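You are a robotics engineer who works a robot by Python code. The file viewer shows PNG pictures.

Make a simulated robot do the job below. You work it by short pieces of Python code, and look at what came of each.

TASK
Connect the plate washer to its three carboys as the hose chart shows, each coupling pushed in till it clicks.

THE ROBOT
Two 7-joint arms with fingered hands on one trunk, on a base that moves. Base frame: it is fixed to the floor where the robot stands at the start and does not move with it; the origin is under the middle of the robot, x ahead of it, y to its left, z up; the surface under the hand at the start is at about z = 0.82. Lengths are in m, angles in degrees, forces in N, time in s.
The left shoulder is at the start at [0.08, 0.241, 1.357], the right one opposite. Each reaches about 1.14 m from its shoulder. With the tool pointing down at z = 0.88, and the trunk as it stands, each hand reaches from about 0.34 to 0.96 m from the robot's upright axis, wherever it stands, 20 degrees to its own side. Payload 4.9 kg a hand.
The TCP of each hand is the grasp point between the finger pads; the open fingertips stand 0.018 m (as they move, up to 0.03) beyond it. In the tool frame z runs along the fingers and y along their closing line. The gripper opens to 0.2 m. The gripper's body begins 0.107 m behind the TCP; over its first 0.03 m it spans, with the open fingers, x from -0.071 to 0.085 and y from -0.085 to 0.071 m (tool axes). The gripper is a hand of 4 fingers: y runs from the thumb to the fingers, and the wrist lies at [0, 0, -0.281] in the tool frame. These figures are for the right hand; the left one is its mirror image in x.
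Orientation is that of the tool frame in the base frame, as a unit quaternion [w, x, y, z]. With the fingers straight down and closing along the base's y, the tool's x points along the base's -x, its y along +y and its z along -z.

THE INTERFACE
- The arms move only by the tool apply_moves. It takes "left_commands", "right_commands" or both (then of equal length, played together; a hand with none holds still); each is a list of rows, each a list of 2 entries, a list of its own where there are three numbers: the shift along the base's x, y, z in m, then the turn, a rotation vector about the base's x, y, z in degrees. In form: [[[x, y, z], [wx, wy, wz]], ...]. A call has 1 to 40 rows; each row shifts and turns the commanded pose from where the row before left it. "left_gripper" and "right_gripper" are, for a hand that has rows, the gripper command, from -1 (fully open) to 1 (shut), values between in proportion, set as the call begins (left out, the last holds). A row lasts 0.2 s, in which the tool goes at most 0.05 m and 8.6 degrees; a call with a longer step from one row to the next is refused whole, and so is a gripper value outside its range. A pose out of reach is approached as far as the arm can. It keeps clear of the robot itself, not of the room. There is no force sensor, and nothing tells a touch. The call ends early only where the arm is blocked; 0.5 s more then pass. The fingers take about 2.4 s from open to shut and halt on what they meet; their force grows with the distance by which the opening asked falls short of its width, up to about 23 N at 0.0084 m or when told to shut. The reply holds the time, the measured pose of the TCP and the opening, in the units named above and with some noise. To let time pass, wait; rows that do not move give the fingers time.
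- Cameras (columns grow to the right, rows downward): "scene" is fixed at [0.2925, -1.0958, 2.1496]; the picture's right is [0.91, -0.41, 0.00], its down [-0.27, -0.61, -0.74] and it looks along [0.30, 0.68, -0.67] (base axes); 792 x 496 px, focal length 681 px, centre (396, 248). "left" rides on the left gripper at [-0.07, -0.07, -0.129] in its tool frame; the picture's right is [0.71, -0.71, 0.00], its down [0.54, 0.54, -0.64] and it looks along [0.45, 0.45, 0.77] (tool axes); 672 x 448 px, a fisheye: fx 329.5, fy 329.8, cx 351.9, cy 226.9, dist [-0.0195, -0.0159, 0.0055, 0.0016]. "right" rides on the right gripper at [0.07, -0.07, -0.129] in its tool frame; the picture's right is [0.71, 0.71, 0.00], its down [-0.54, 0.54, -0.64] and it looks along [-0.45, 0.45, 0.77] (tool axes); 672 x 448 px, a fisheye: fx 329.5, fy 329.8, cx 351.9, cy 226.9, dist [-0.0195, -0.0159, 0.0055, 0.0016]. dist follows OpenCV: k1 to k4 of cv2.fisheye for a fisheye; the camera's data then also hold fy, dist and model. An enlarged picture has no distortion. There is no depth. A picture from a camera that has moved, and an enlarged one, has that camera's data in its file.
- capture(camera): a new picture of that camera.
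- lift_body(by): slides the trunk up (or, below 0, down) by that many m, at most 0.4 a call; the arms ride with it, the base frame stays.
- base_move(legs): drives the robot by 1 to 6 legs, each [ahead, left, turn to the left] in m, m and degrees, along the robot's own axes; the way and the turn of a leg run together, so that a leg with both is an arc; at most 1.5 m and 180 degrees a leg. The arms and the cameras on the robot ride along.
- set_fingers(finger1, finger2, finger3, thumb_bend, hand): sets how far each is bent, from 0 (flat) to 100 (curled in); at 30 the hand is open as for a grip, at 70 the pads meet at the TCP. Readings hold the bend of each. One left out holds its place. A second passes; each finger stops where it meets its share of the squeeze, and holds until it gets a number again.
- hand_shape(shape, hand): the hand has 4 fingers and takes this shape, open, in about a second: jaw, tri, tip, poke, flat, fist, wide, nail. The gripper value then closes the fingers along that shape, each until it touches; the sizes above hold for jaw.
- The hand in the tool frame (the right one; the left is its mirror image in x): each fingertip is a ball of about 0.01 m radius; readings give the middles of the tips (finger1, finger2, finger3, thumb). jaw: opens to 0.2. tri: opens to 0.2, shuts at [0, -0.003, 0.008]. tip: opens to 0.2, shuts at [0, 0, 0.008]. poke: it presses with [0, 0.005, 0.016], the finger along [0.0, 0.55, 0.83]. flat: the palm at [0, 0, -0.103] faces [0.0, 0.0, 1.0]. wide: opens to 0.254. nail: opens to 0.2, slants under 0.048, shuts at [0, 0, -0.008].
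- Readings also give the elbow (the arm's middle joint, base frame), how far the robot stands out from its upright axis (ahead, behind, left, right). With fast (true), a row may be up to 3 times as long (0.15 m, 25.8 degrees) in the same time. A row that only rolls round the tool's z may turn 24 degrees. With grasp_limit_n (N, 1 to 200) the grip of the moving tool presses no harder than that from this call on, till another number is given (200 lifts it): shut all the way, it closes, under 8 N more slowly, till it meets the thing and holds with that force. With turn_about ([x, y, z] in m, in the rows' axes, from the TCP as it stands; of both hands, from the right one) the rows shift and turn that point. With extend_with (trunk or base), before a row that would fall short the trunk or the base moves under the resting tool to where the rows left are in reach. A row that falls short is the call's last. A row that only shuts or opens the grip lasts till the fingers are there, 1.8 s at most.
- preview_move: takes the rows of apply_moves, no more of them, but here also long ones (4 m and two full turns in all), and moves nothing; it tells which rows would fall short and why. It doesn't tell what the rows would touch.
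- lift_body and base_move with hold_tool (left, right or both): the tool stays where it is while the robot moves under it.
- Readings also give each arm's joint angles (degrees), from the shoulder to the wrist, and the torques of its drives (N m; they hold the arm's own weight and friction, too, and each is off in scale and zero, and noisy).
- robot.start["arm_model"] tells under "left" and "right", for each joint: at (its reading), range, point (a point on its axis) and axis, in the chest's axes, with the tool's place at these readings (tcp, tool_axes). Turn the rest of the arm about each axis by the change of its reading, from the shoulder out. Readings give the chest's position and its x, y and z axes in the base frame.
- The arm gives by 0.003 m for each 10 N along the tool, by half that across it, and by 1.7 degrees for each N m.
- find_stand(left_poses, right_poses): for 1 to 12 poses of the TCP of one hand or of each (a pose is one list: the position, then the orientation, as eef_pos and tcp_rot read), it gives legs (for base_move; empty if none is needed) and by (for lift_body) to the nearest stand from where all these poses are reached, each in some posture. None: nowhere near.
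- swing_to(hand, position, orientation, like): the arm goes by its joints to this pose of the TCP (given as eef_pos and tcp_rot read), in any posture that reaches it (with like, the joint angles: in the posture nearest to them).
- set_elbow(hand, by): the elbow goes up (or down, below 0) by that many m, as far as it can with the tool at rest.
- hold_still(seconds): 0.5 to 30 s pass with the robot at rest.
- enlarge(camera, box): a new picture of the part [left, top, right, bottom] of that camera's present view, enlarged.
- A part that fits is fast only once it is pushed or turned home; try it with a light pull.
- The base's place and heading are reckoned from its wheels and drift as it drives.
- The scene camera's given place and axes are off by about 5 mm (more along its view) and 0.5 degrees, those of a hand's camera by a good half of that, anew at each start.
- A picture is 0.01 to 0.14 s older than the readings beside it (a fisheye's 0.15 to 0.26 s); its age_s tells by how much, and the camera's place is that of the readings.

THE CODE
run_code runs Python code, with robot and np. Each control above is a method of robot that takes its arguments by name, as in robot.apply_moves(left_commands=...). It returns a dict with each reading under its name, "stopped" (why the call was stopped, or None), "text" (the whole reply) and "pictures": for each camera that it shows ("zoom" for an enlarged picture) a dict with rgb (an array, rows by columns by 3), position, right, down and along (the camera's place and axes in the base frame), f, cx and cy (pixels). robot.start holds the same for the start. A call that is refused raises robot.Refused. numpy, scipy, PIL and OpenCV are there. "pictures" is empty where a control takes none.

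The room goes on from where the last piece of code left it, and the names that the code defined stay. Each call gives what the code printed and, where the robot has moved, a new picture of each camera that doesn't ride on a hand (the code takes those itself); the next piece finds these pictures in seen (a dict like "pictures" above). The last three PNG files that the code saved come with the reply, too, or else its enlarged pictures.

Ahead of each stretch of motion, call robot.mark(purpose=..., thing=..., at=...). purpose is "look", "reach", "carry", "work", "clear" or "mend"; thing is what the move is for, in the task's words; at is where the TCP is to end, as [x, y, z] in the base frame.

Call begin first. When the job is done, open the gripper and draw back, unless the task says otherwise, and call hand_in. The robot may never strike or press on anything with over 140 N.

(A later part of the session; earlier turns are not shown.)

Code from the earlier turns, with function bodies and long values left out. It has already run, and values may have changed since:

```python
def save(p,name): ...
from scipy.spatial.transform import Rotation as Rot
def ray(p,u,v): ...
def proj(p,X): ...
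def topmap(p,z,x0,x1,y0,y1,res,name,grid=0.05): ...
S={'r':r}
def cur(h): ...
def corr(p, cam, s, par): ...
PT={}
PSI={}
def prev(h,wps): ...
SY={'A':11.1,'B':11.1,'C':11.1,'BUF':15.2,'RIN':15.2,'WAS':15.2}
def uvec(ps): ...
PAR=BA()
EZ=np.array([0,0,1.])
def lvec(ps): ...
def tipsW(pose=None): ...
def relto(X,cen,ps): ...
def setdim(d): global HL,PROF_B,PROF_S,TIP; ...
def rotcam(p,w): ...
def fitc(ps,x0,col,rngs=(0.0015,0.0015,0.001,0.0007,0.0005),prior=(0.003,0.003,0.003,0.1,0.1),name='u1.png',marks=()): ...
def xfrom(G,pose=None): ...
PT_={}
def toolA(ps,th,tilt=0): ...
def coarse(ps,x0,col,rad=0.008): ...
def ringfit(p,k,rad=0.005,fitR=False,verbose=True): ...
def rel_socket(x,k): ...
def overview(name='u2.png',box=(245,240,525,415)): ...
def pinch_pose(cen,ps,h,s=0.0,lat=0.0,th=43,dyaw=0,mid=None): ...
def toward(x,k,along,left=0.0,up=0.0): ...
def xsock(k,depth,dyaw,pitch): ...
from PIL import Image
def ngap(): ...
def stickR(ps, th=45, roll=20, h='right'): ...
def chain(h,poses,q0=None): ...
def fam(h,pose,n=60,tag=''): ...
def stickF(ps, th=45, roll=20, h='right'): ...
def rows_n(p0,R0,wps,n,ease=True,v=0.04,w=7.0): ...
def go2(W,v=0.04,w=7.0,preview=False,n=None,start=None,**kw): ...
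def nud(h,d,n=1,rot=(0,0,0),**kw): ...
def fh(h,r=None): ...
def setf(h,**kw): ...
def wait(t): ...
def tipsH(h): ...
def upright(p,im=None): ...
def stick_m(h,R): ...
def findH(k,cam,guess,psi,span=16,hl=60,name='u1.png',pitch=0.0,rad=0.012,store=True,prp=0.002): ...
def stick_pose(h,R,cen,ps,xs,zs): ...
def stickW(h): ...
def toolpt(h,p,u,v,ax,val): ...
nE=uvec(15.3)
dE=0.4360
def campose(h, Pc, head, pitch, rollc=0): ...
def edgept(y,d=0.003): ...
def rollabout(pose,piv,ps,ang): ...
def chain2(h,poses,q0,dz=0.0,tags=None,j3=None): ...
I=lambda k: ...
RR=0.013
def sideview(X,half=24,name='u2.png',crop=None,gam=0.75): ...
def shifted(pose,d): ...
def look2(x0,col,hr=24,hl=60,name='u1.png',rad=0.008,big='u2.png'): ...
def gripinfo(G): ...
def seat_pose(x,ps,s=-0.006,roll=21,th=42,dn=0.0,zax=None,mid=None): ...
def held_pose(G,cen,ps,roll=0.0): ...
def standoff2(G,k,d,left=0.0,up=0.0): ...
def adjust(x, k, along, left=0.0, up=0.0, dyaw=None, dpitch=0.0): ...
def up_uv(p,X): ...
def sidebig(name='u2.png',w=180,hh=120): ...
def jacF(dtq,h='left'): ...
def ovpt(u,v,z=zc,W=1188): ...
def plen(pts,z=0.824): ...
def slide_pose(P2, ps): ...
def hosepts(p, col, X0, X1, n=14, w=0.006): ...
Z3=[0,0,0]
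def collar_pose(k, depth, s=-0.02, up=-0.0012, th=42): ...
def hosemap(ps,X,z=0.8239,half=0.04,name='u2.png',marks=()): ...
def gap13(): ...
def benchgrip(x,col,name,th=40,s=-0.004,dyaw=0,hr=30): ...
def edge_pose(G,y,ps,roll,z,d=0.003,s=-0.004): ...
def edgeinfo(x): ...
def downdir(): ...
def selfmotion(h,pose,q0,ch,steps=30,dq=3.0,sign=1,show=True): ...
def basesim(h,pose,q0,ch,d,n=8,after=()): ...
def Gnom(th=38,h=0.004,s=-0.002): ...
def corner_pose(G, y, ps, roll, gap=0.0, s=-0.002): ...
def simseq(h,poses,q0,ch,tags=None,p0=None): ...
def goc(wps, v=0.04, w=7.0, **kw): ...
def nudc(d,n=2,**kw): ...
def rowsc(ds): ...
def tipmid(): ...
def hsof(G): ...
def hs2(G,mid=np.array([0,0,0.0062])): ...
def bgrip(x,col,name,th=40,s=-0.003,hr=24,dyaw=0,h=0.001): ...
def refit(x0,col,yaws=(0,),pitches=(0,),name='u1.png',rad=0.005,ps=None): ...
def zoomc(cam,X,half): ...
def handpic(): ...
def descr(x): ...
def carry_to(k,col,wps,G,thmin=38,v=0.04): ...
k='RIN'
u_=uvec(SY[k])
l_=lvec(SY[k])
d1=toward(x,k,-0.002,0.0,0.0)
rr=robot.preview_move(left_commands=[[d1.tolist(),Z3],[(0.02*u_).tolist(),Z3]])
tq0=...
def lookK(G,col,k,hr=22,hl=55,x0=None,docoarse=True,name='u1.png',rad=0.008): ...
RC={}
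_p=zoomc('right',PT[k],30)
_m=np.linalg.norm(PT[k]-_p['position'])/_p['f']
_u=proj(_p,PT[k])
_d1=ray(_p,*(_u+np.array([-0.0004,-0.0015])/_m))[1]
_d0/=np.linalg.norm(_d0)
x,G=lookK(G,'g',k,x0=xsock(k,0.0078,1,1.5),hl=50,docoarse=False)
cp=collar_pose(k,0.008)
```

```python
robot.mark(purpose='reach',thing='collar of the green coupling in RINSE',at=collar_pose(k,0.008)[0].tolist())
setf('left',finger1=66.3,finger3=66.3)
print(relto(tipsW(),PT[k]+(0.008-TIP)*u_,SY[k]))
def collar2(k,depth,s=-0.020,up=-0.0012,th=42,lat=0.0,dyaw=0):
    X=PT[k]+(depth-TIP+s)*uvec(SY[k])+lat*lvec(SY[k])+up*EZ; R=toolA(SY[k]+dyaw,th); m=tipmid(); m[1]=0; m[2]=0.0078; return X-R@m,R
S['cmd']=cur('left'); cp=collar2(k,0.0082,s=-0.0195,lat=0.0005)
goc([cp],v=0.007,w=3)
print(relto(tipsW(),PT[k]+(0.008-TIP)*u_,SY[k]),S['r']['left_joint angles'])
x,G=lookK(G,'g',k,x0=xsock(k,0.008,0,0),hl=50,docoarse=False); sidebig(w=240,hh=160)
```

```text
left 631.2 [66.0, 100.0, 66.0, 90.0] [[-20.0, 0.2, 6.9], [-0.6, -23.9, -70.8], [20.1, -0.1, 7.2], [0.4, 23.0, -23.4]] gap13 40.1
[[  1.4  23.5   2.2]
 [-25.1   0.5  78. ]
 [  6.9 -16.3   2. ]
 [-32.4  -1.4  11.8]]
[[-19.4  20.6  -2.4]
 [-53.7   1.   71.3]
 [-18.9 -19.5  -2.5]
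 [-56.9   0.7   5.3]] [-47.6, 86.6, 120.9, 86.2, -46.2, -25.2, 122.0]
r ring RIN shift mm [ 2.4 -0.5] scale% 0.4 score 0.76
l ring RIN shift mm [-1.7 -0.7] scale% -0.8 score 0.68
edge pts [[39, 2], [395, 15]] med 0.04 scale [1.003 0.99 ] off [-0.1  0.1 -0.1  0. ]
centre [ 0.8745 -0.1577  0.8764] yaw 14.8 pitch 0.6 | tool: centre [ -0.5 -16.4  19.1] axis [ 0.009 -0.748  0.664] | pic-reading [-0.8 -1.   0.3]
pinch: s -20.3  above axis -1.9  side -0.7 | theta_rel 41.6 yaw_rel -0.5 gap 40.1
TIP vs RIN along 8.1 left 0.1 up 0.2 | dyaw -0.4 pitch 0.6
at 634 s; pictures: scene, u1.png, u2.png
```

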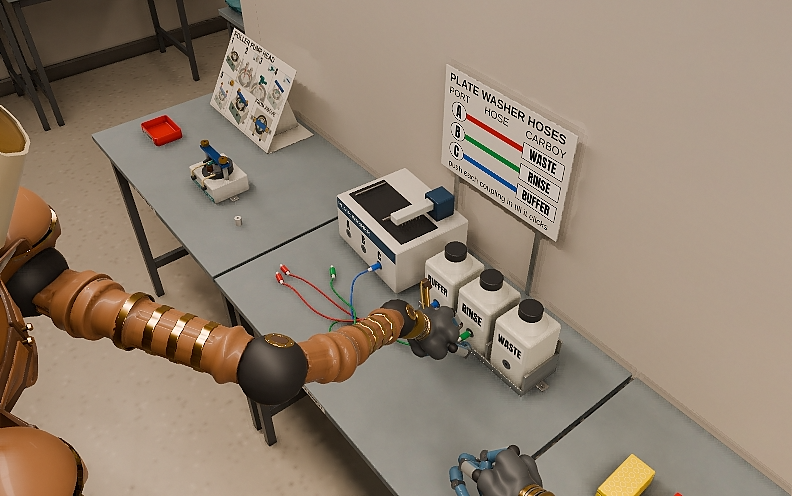

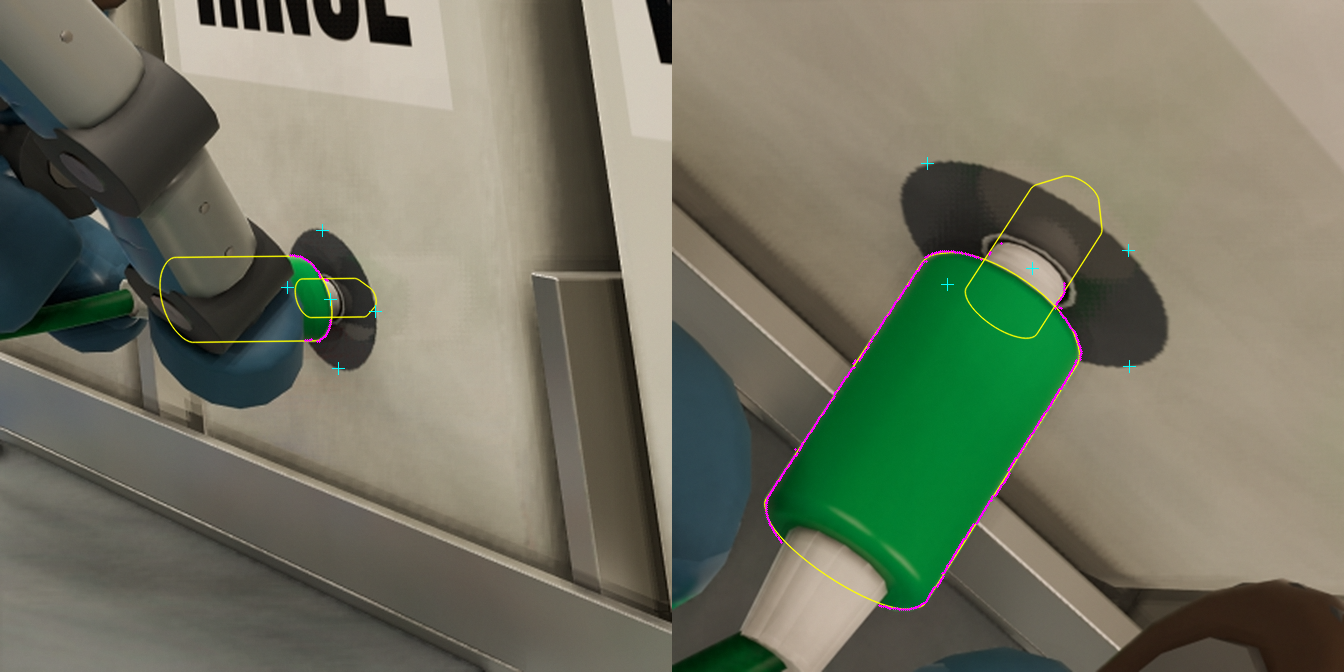

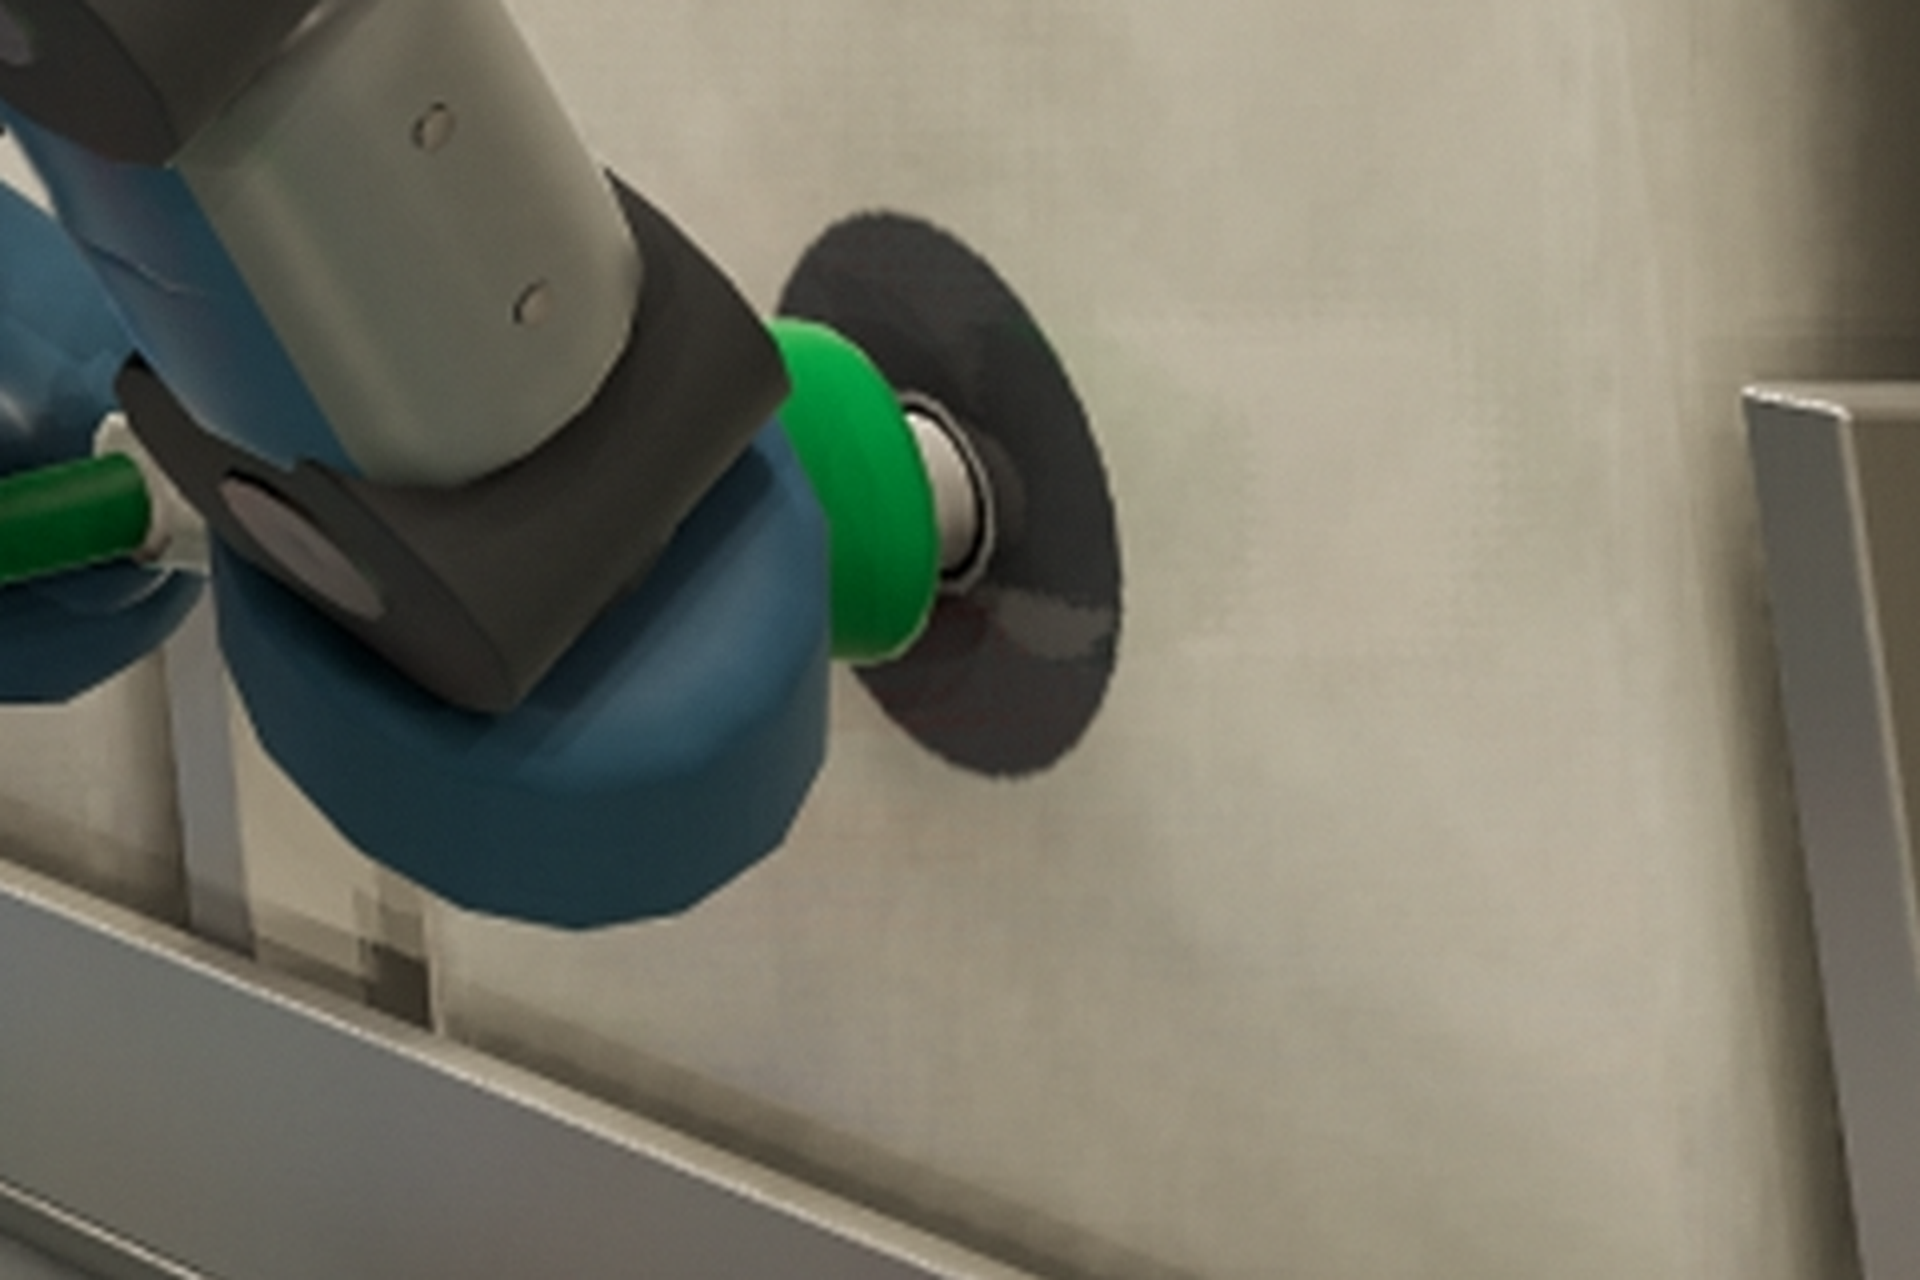

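```python
nudc(0.0015*u_+0.0005*l_,1)
tq0=np.array(S['r']['left_joint torques'])
setf('left',finger1=90,finger3=90)
print(relto(tipsW(),PT[k]+(0.008-TIP)*u_,SY[k])[[0,2]],jacF(np.array(S['r']['left_joint torques'])-tq0))
robot.mark(purpose='work',thing='green coupling into RINSE',at=(cur('left')[0]+0.008*u_).tolist())
rowsc([(0.010*u_+0.0016*EZ,4),(0.0085*u_+0.0022*EZ,4)])
fh('left'); print(relto(tipsW(),PT[k]+(0.008-TIP)*u_,SY[k])[[0,2]],jacF(np.array(S['r']['left_joint torques'])-tq0),S['r']['left_joint angles'])
x,G=lookK(G,'g',k,x0=xsock(k,0.012,0,0),hl=50,docoarse=False); sidebig()
```

```text
left 635.6 [71.0, 100.0, 71.0, 91.0] [[-11.0, -0.1, 2.5], [-0.6, -23.9, -70.8], [11.4, -0.2, 2.5], [0.2, 22.8, -23.3]] gap13 22.4
[[-21.8  13.2   1.9]
 [-21.6  -9.2   1.9]] [ 0.2951 -0.2634  0.0513]
left 637.7 [71.0, 100.0, 72.0, 90.0] [[-11.3, 5.9, 1.6], [-0.6, -23.9, -70.8], [11.2, 4.5, 2.4], [-0.3, 23.1, -22.9]] gap13 22.6
[[-13.9  11.5  -0.3]
 [-12.3 -11.    0.1]] [19.0638  2.9678  0.2005] [-45.1, 87.6, 122.0, 83.3, -49.9, -24.0, 123.3]
r ring RIN shift mm [ 1.4 -0.2] scale% 0.5 score 0.66
l ring RIN shift mm [-1.3 -2.6] scale% 0.8 score 0.44
edge pts [[29, 0], [259, 0]] med 0.04 scale [0.997 0.996] off [ 0.1 -0.1  0.2 -0.1]
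centre [ 0.8802 -0.1557  0.8775] yaw 16.1 pitch -2.6 | tool: centre [ 0.3 -8.5 14.2] axis [-0.016 -0.714  0.7  ] | pic-reading [0.6 1.  1. ]
pinch: s -18.3  above axis -0.8  side 0.7 | theta_rel 44.4 yaw_rel 0.9 gap 22.6
TIP vs RIN along 14.1 left 1.2 up -0.2 | dyaw 0.9 pitch -2.6
at 638 s; pictures: scene, u1.png, u2.png
```

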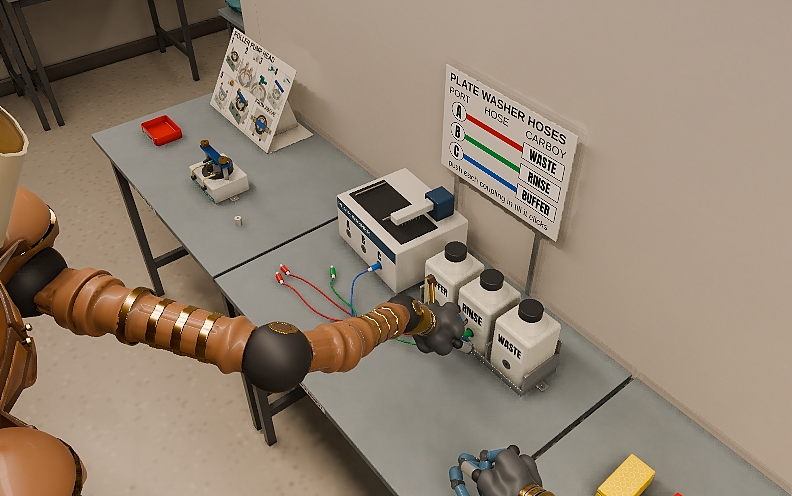

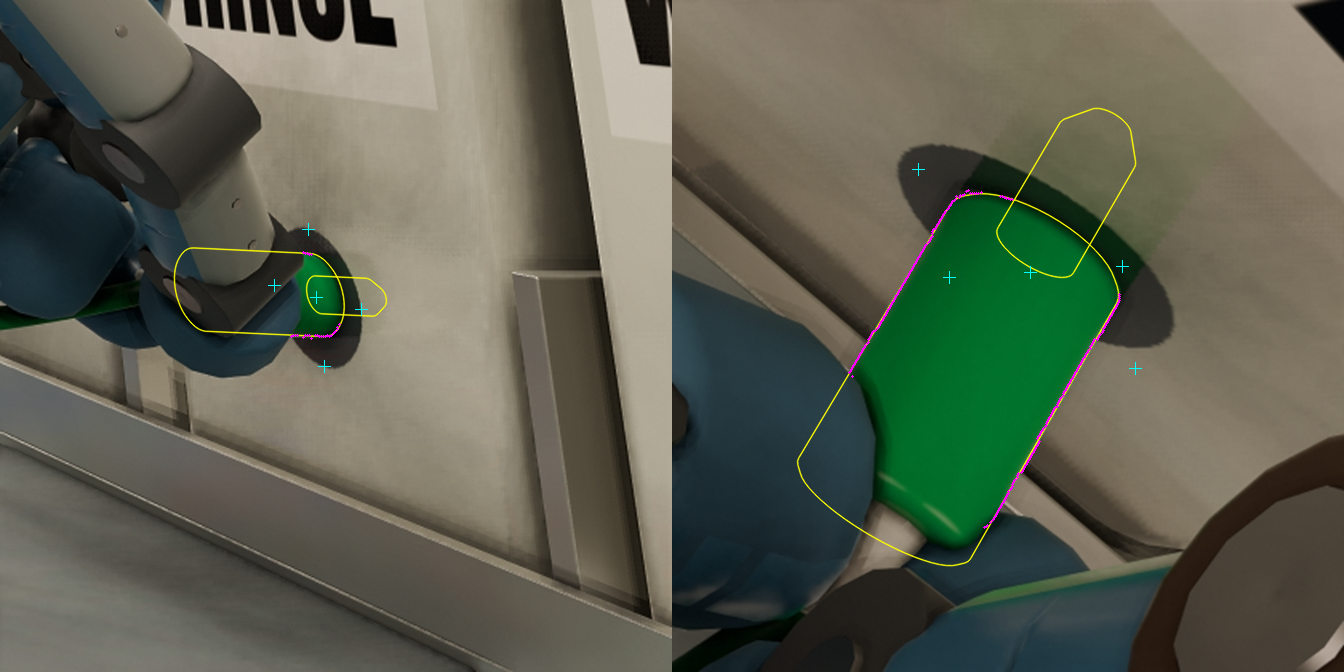

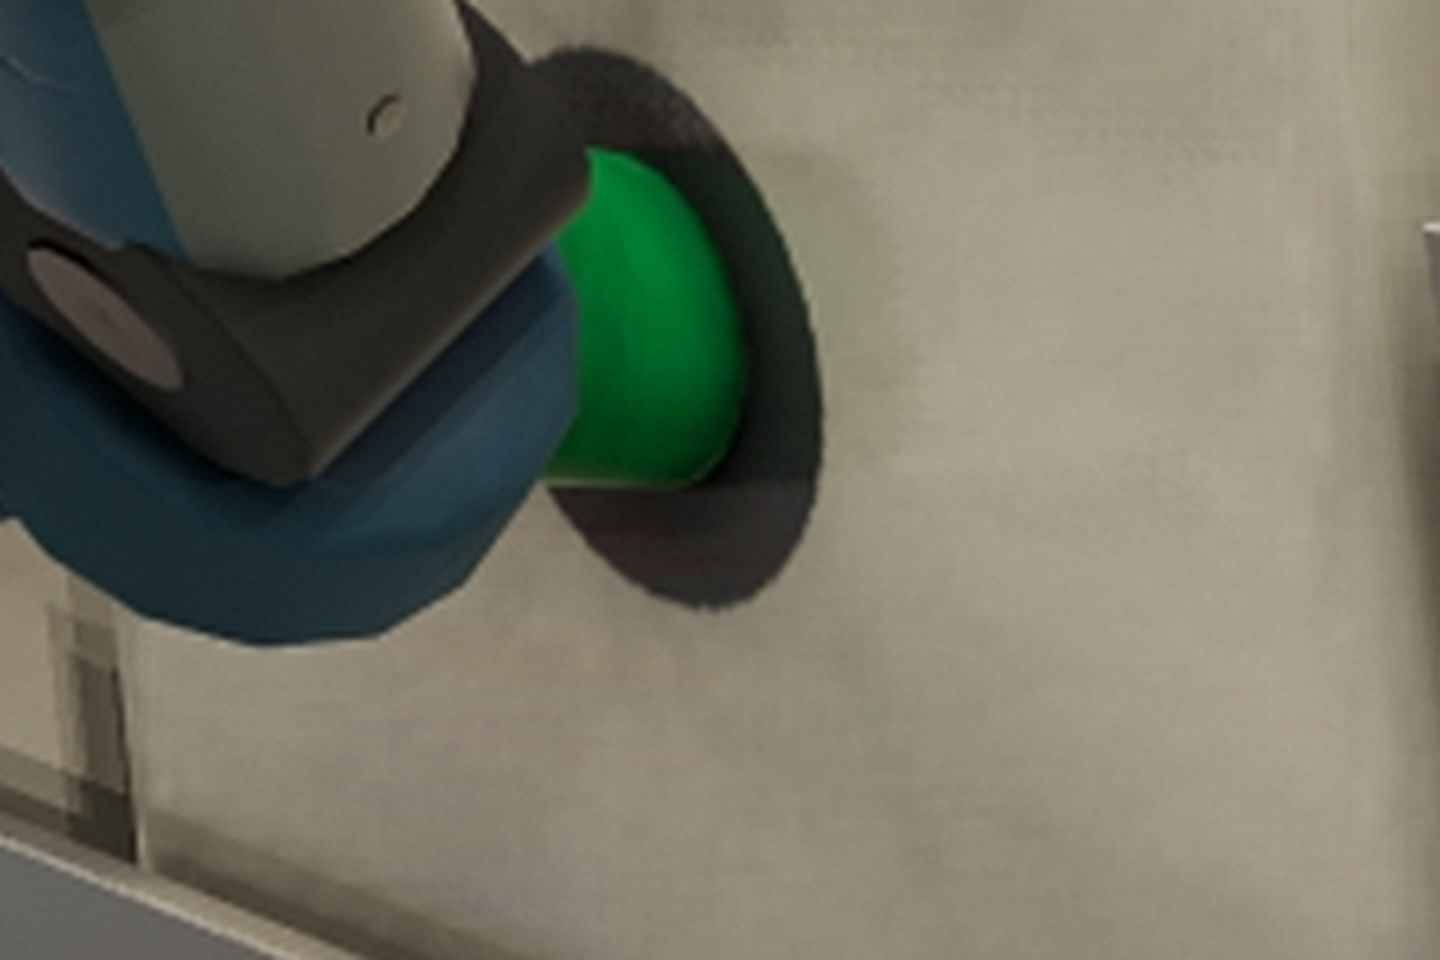

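```python
robot.mark(purpose='work',thing='green coupling in RINSE, pressed and tried with a light pull',at=(cur('left')[0]-0.008*u_).tolist())
rowsc([(0.002*u_+0.0002*EZ,1),(np.zeros(3),2),(-0.0195*u_-0.003*EZ,5)])
fh('left'); print(relto(tipsW(),PT[k]+(0.0128-TIP)*u_,SY[k])[[0,2]],jacF(np.array(S['r']['left_joint torques'])-tq0))
x,G=lookK(G,'g',k,x0=xsock(k,0.0128,0,0),hl=50,docoarse=False); sidebig()
overview('u3.png')
```

```text
left 639.8 [71.0, 100.0, 71.0, 91.0] [[-11.8, -0.4, 2.7], [0.0, -23.5, -69.9], [10.9, -0.5, 3.4], [-0.5, 23.4, -24.2]] gap13 22.7
[[-22.7  13.2   2.3]
 [-22.1  -9.5   1.9]] [-4.2183 -2.5009  2.5854]
r ring RIN shift mm [3.6 0.1] scale% 0.4 score 0.72
l ring RIN shift mm [-2.8 -1. ] scale% 0.3 score 0.65
edge pts [[51, 0], [278, 0]] med 0.04 scale [1.01  1.001] off [-0.   0.1 -0.1  0. ]
centre [ 0.8792 -0.1568  0.878 ] yaw 15.4 pitch -4.4 | tool: centre [  1.9 -16.8  18.8] axis [-0.002 -0.686  0.727] | pic-reading [-0.3  0.5  0. ]
pinch: s -22.7  above axis -1.1  side 2.4 | theta_rel 46.7 yaw_rel 0.1 gap 22.7
TIP vs RIN along 12.9 left 0.1 up -0.5 | dyaw 0.2 pitch -4.4
at 640 s; pictures: scene, u1.png, u2.png, u3.png
```

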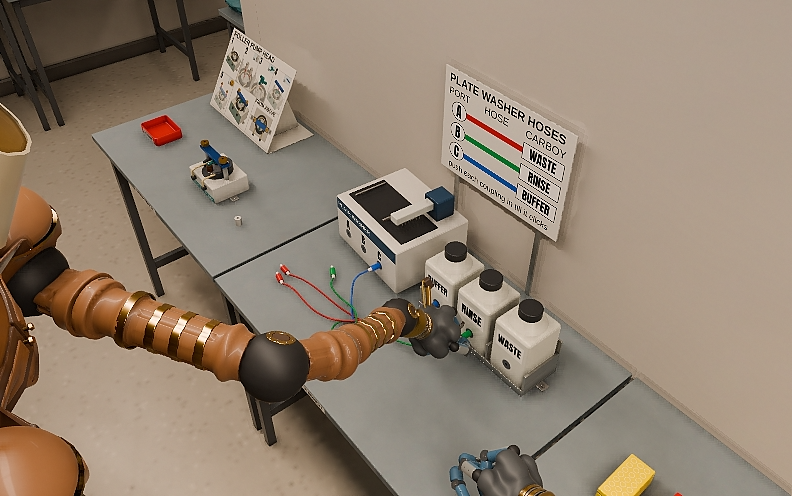

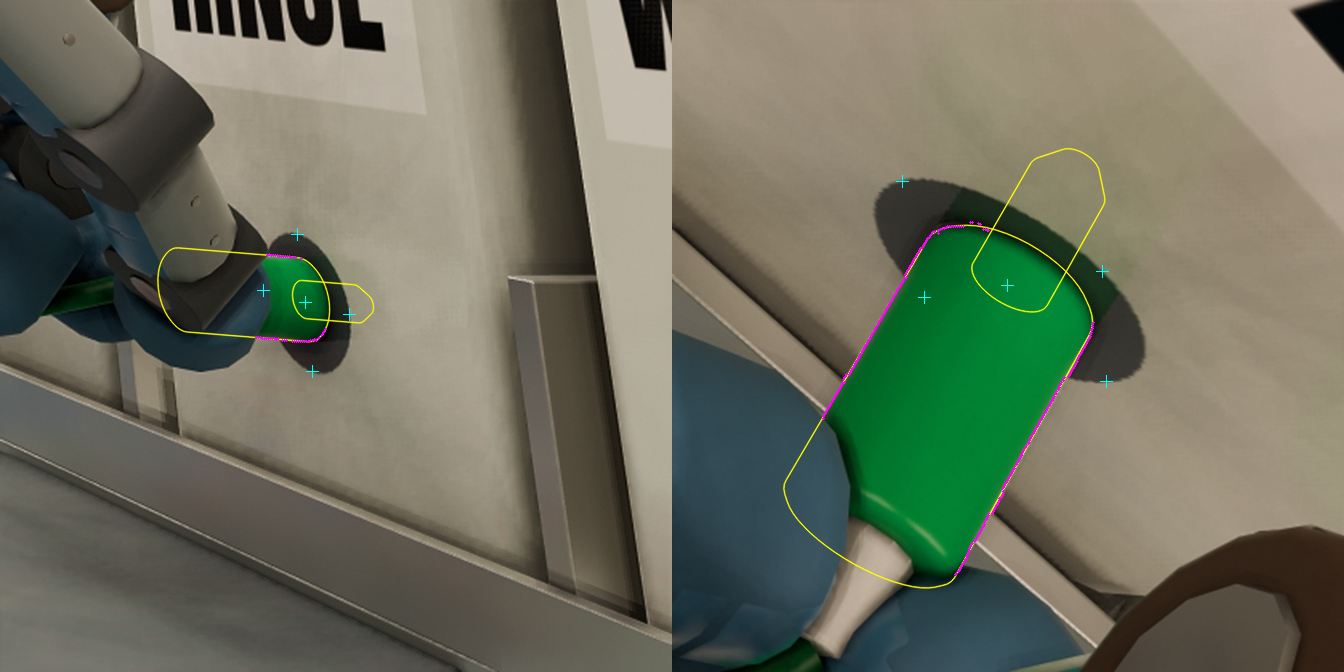

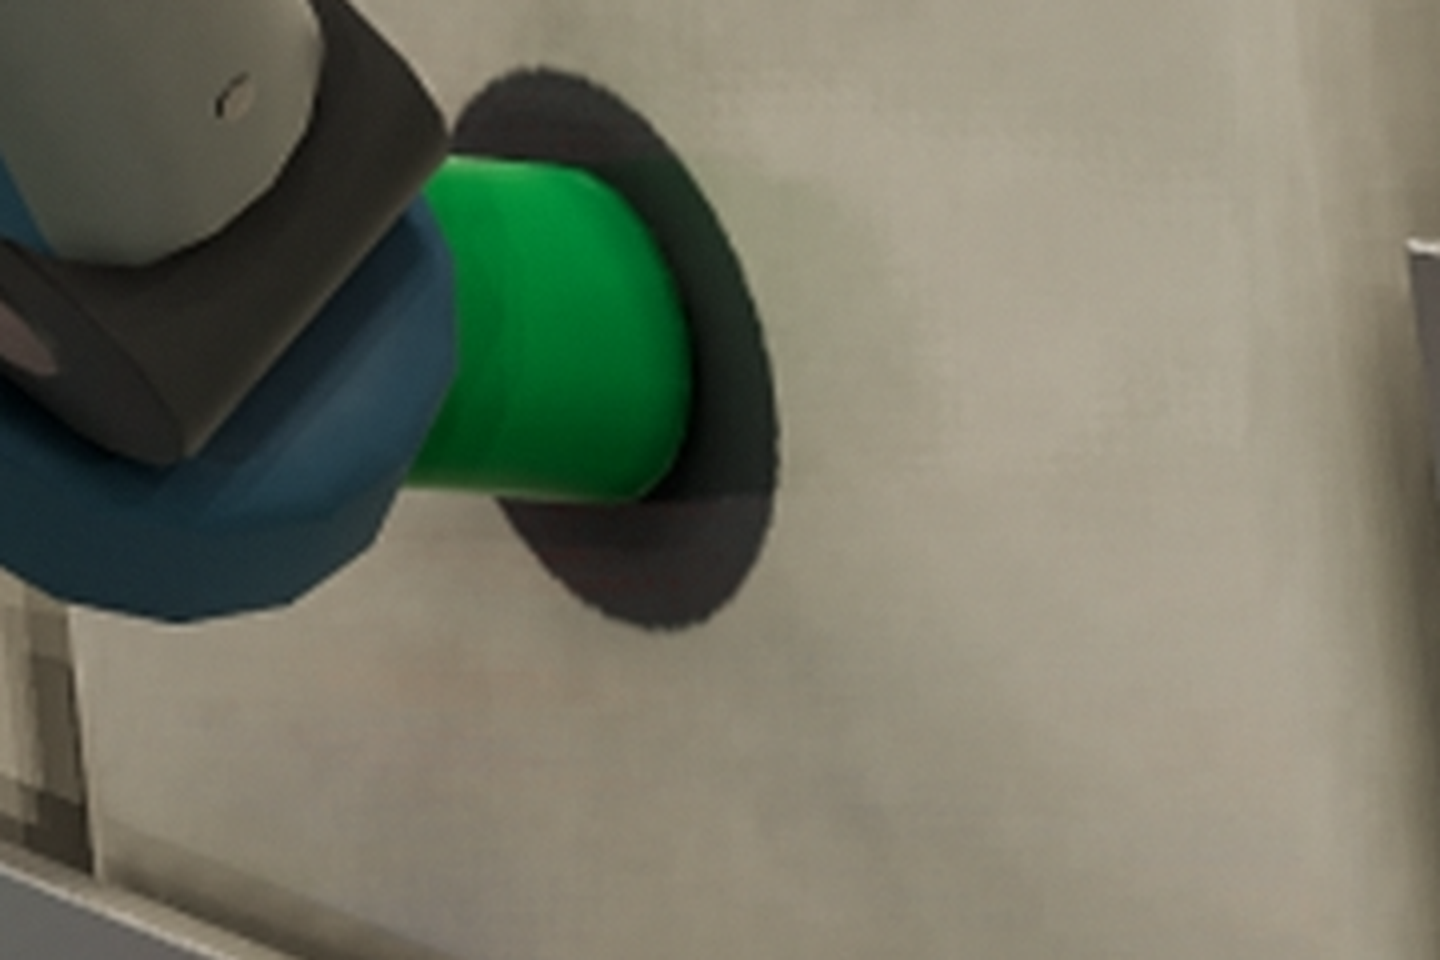

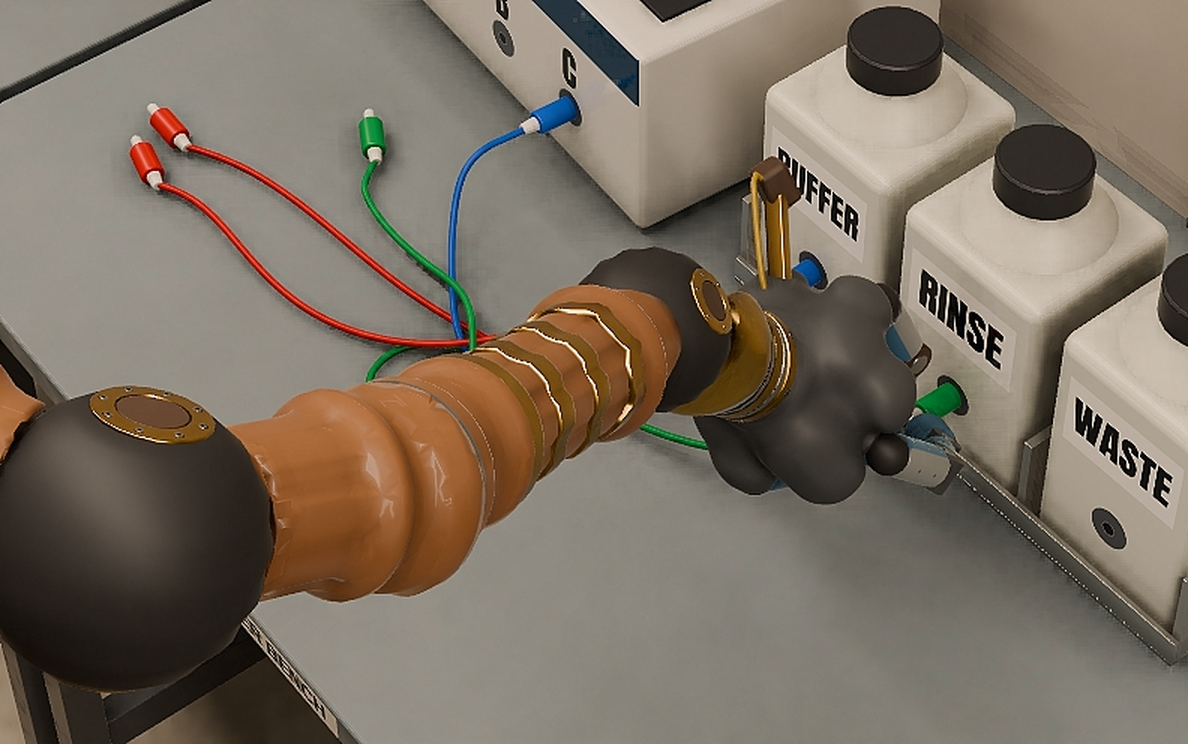

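```python
p0,R0=cur('left'); end=(np.array([0.70,-0.10,1.0]),toolA(22,44))
robot.mark(purpose='clear',thing='green coupling in RINSE',at=end[0].tolist())
setf('left',finger1=66,finger3=66)
S['cmd']=cur('left')
goc([(p0-0.012*u_+0.03*EZ,R0),end],v=0.04)
print(S['r']['left_joint angles'])
pl=corr(robot.capture(camera='left')['pictures']['left'],'left',None,PAR); save(pl,'u1.png')
overview('u2.png')
p=zoomc('right',PT['RIN']-0.02*u_+0.04*l_,45); Image.fromarray(upright(p)).save('u3.png')
```

```text
left 641.1 [66.0, 100.0, 66.0, 90.0] [[-18.9, 0.8, 8.2], [0.3, -23.7, -71.0], [18.9, 0.5, 7.8], [-0.1, 23.2, -23.0]] gap13 37.8
[-60.9, 94.1, 114.2, 119.9, -37.1, -38.6, 113.6]
at 643 s; pictures: scene, u1.png, u2.png, u3.png
```

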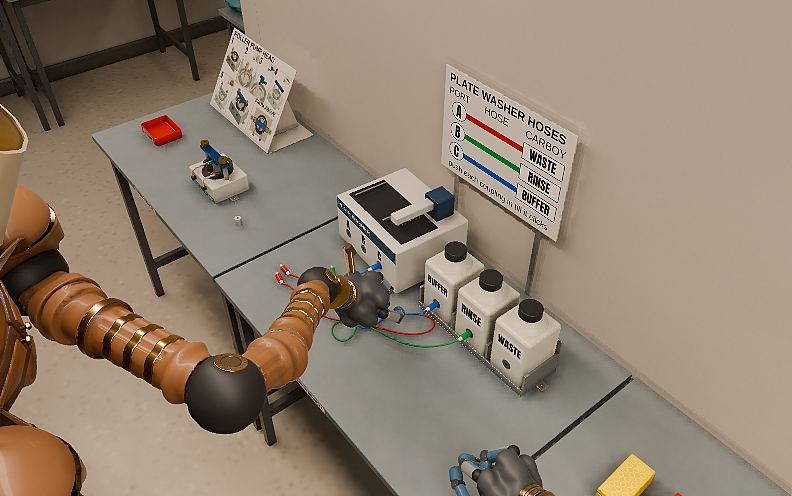

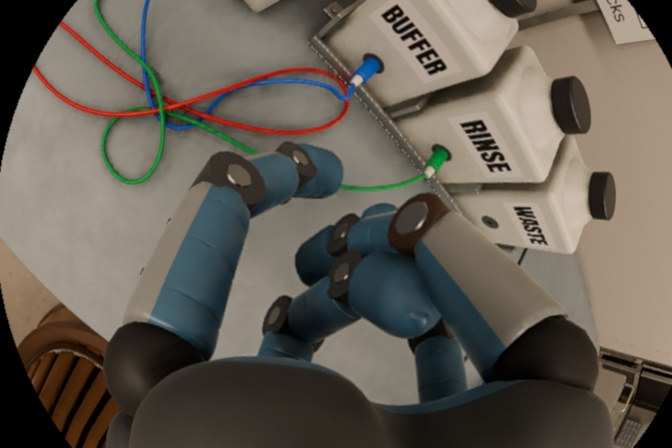

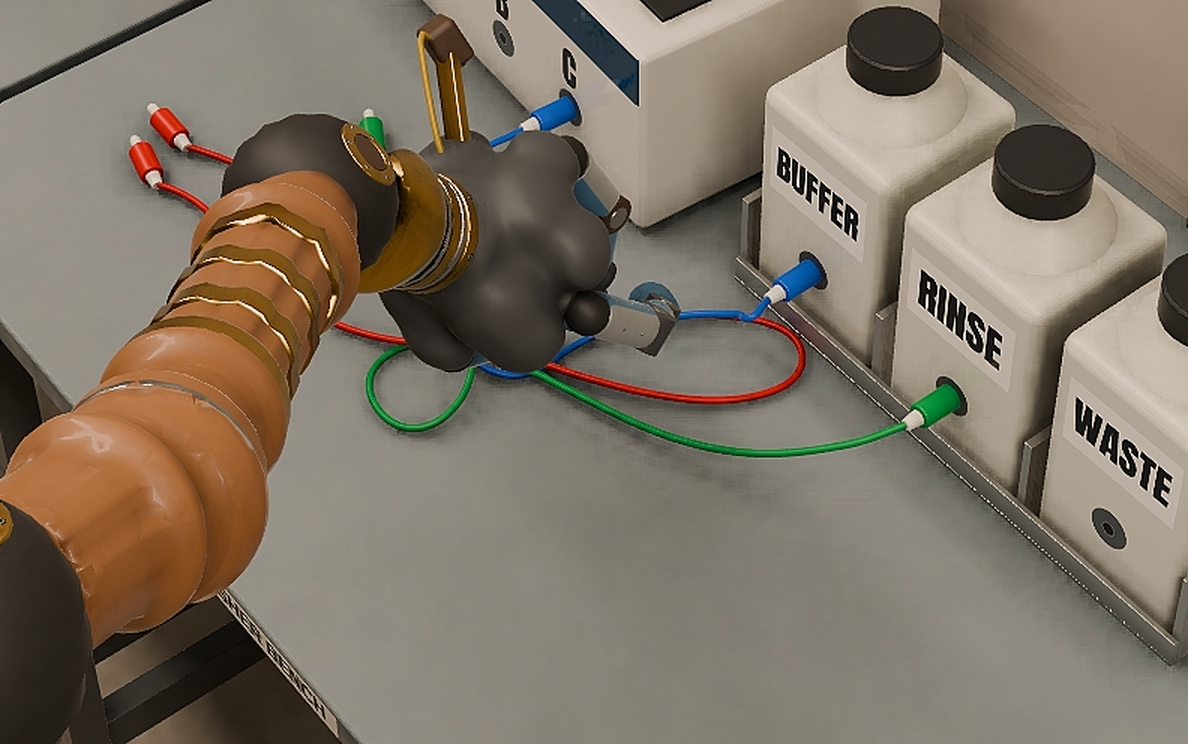

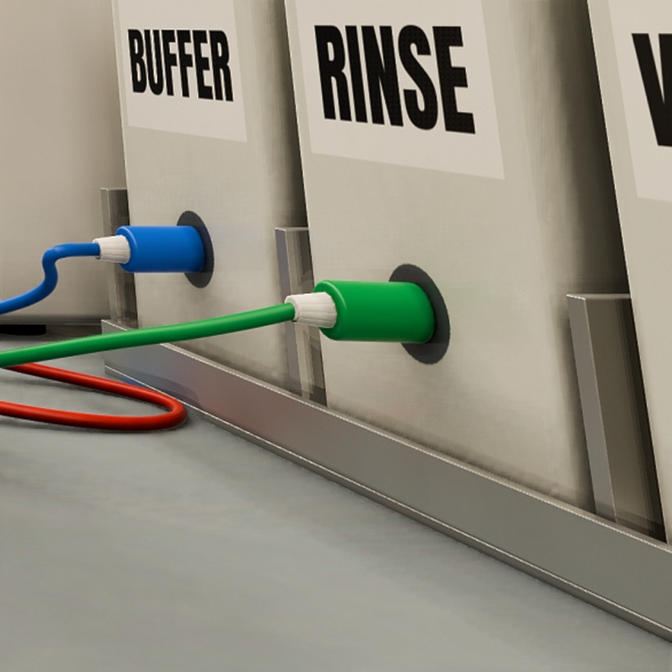

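```python
p=robot.enlarge(camera='left',box=[90,30,290,190])['pictures']['zoom']; Image.fromarray(p['rgb']).resize((1260,int(1260*p['rgb'].shape[0]/p['rgb'].shape[1])),Image.LANCZOS).save('u1.png')
topmap(pl,0.824,0.50,0.90,-0.20,0.22,0.0004,'u2.png',grid=0.05)
p=zoomc('right',np.array([0.65,0.03,0.83]),40); Image.fromarray(upright(p)[200:480]).resize((1344,560),Image.LANCZOS).save('u3.png')
```

```text
at 643 s; pictures: u1.png, u2.png, u3.png
```

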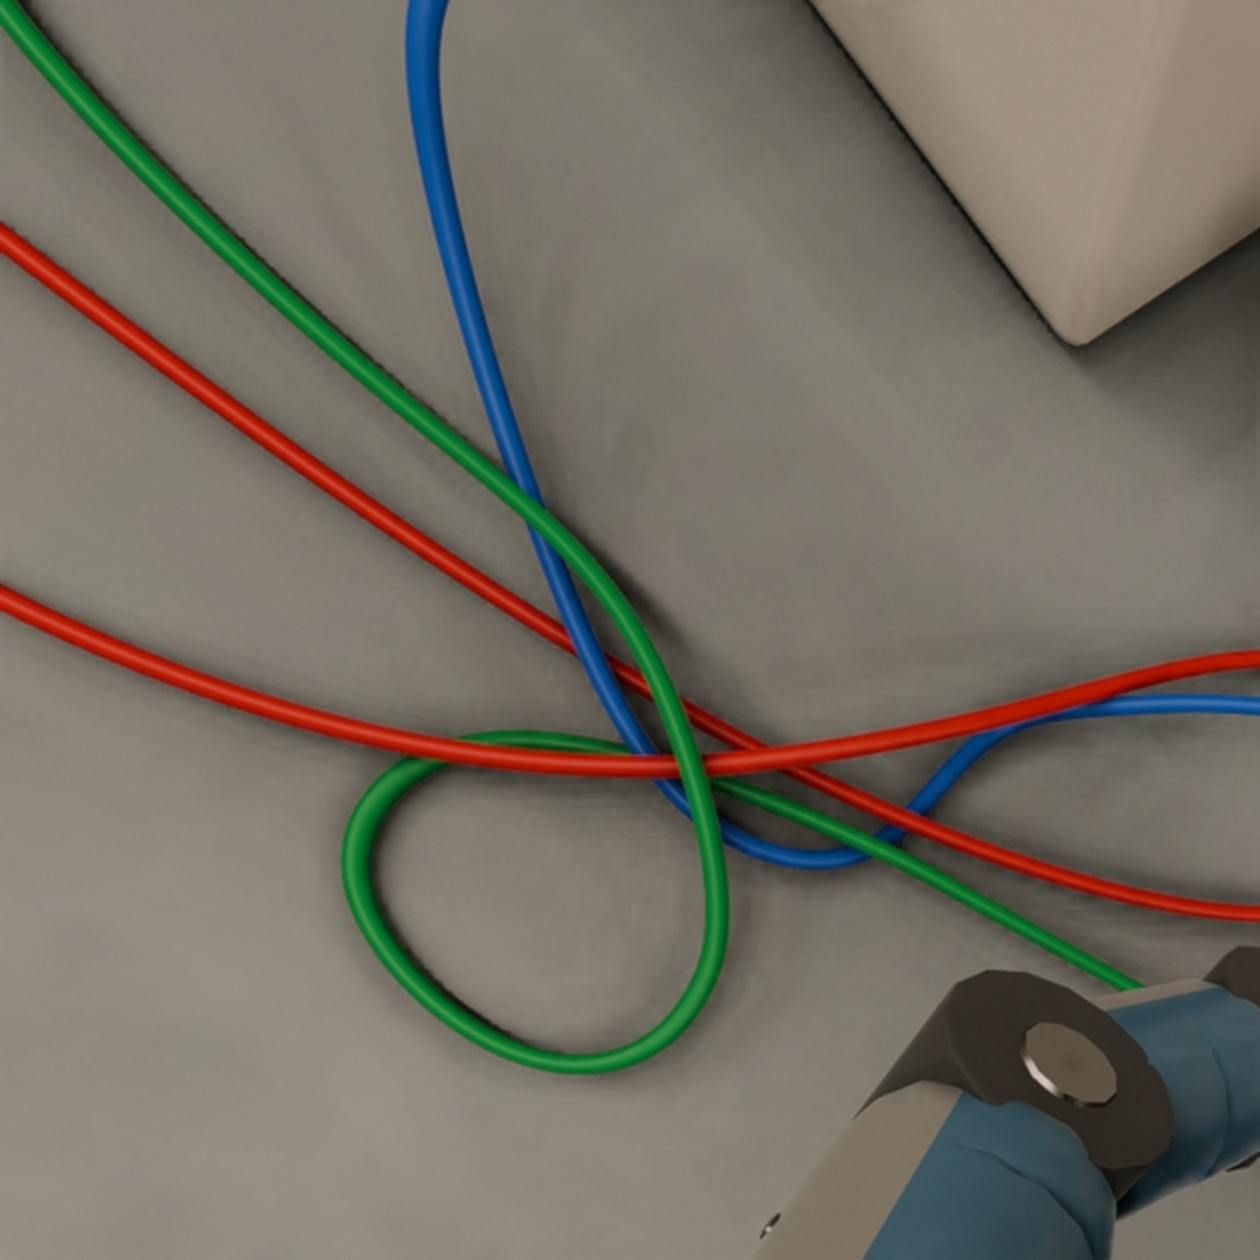

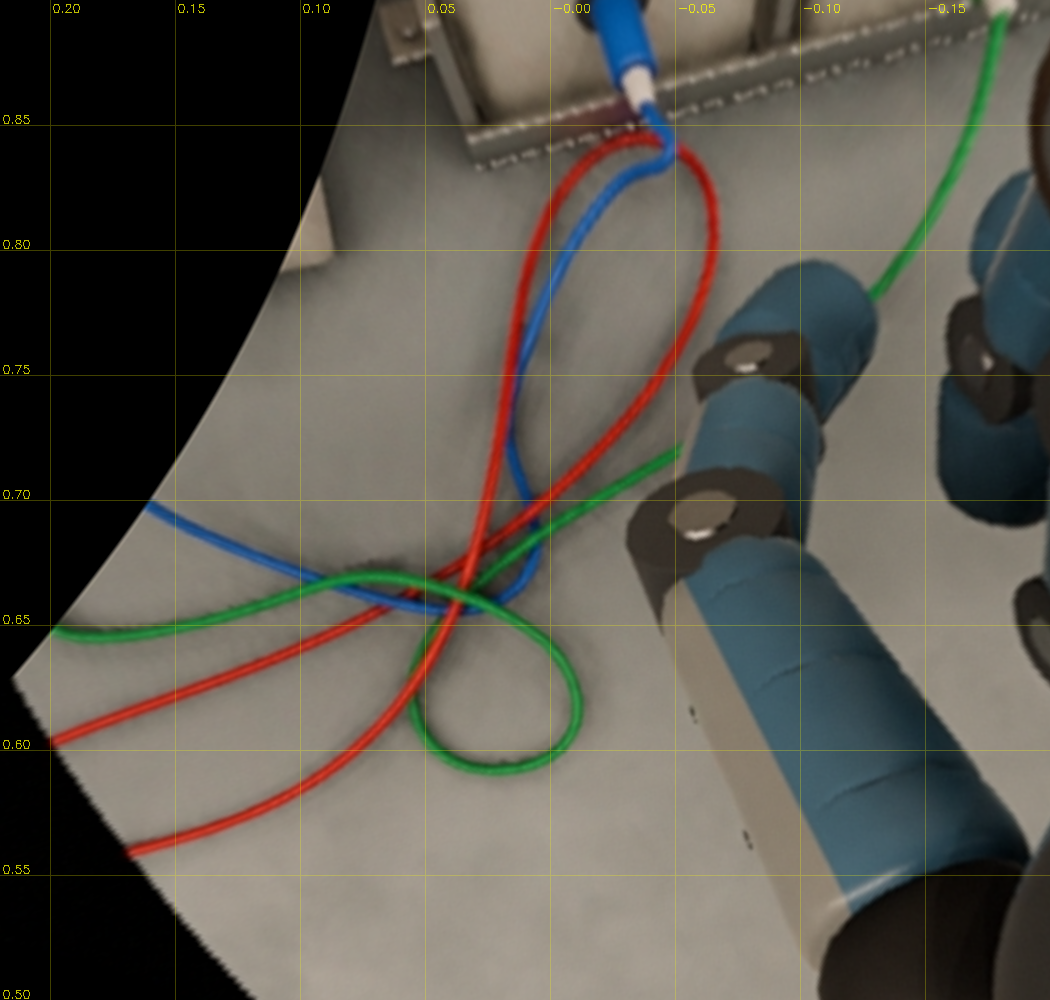

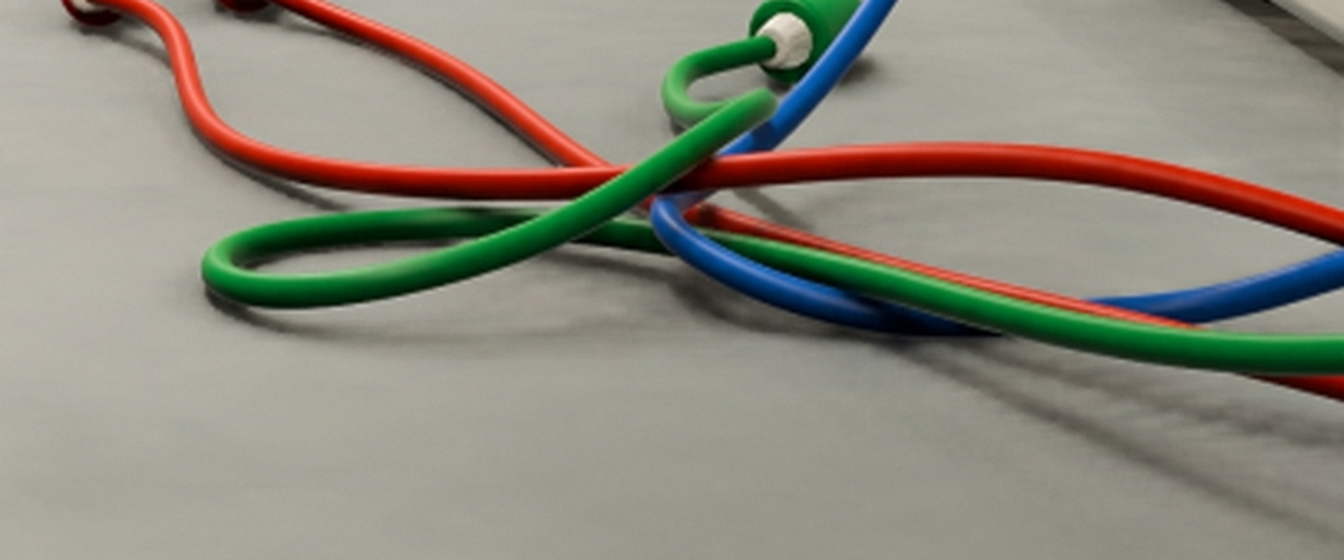

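```python
for n,(a,b) in {'g1':((368,112),(375,160)),'r1':((152,106),(186,149)),'r2':((136,138),(157,186))}.items():
    A_,B_=ovpt(*a),ovpt(*b); d=A_-B_; PSI[n]=float(np.degrees(np.arctan2(d[1],d[0]))); PT_[n]=A_-TIP*uvec(PSI[n]); print(n,PT_[n],PSI[n],np.linalg.norm(d),'inside',nE@PT_[n]-dE)
q0=np.array(S['r']['left_joint angles']); cpos=np.array(S['r']['chest position']); pose=cur('left'); print(cpos)
MID=np.array([0,0,0.0075])
for hd in (50,60,72):
    print(hd)
    simseq('left',[pinch_pose([0.66,0.12],hd-15,0.09,th=41,mid=MID),pinch_pose(PT_['g1'],hd,0.002,th=40,mid=MID),pinch_pose([0.72,0.05],10,0.08,th=40,mid=MID),pinch_pose([0.64,-0.2],-65,0.004,th=40,mid=MID)],q0,cpos,None,pose)
```

```text
g1 [0.6666 0.2261 0.8294] 76.37955053925454 0.04584527226701473 inside 0.26665802115592924
r1 [0.5478 0.2879 0.8294] 100.51410750657746 0.049032471754395165 inside 0.16833546021476414
r2 [0.525  0.2621 0.8294] 90.17611705532236 0.048338666386266 inside 0.13957823433647382
[-0.0331 -0.3475  1.357 ]
50
    0 [-40.  84. 116. 116. -32. -46. 112.] err 0.0000 elbow [ 0.4  -0.36  1.29]
    1 [-26.  80. 121.  99. -35. -32. 122.] err 0.0000 elbow [ 0.45 -0.26  1.26]
    2 [-40.  79. 112. 110. -30. -62.  99.] err 0.0000 elbow [ 0.4  -0.35  1.26]
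    3 [ -47.   65.  109.  102.  -30. -103.   53.] err 0.0000 elbow [ 0.34 -0.37  1.16]
    margin 11.9
60
    0 [-40.  89. 119. 113. -37. -34. 121.] err 0.0000 elbow [ 0.41 -0.36  1.33]
    1 [-23.  86. 127.  96. -44. -19. 131.] err 0.0000 elbow [ 0.46 -0.25  1.3 ]
    2 [-39.  79. 112. 110. -30. -62.  98.] err 0.0000 elbow [ 0.4  -0.35  1.26]
    3 [ -46.   66.  109.  102.  -30. -103.   52.] err 0.0000 elbow [ 0.35 -0.37  1.16]
    margin 12.3
72
    0 [-36.  97. 127. 109. -45. -17. 130.] err 0.0000 elbow [ 0.42 -0.34  1.39]
    1 [-14.  96. 141.  90. -49.   2. 132.] err 0.0000 elbow [ 0.48 -0.19  1.37]
    2 [-38.  82. 114. 110. -31. -60.  95.] err 0.0000 elbow [ 0.41 -0.35  1.28]
    3 [ -46.   67.  111.  102.  -32. -102.   51.] err 0.0000 elbow [ 0.35 -0.37  1.17]
    margin 5.7
at 643 s; pictures: none, as the robot has not moved
```

```python
c=PT_['g1']; hov=pinch_pose(c,66,0.022,s=-0.003,th=35,mid=MID); w1=pinch_pose([0.665,0.13],48,0.10,th=39,mid=MID); w2=pinch_pose(c,64,0.05,s=-0.012,th=36,mid=MID)
rr=prev('left',[w1,w2,hov,shifted(hov,-0.02*EZ)])
if 'every row' in rr['text']:
    robot.mark(purpose='reach',thing='loose green coupling',at=hov[0].tolist())
    S['cmd']=cur('left'); goc([w1,w2,hov],v=0.04,w=7); fh('left'); print(S['r']['left_joint angles'])
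    x=findH('g1','left',c[:2],PSI['g1'],span=12,hl=60,name='u1.png',rad=0.012)
    print(relto(tipsW(),x[:3],np.degrees(x[3])))
    p=zoomc('right',x[:3]+0.02*EZ,22); Image.fromarray(upright(p)).save('u2.png')
```

```text
every row is in reach
left fingertips at the last pose, as now bent (base frame): [[0.648, 0.231, 0.83], [0.655, 0.199, 0.909], [0.684, 0.215, 0.831], [0.651, 0.189, 0.843]]
left 646.9 [66.0, 100.0, 66.0, 90.0] [[-20.3, -0.3, 8.8], [0.1, -23.9, -70.5], [20.1, 0.3, 8.1], [-0.1, 23.2, -23.0]] gap13 40.4
[-15.6, 97.8, 136.2, 95.7, -64.1, -10.1, 142.2]
edge pts [[228, 134]] med 0.03 scale [0.994] off [ 0. -0.]
g1 left [0.6655 0.2285 0.829 ] [76.2  0. ]
[[ -1.6  19.   21.9]
 [-31.1   3.3 100.3]
 [ -9.6 -20.6  22.1]
 [-42.1   5.6  34.4]]
at 647 s; pictures: scene, u1.png, u2.png
```

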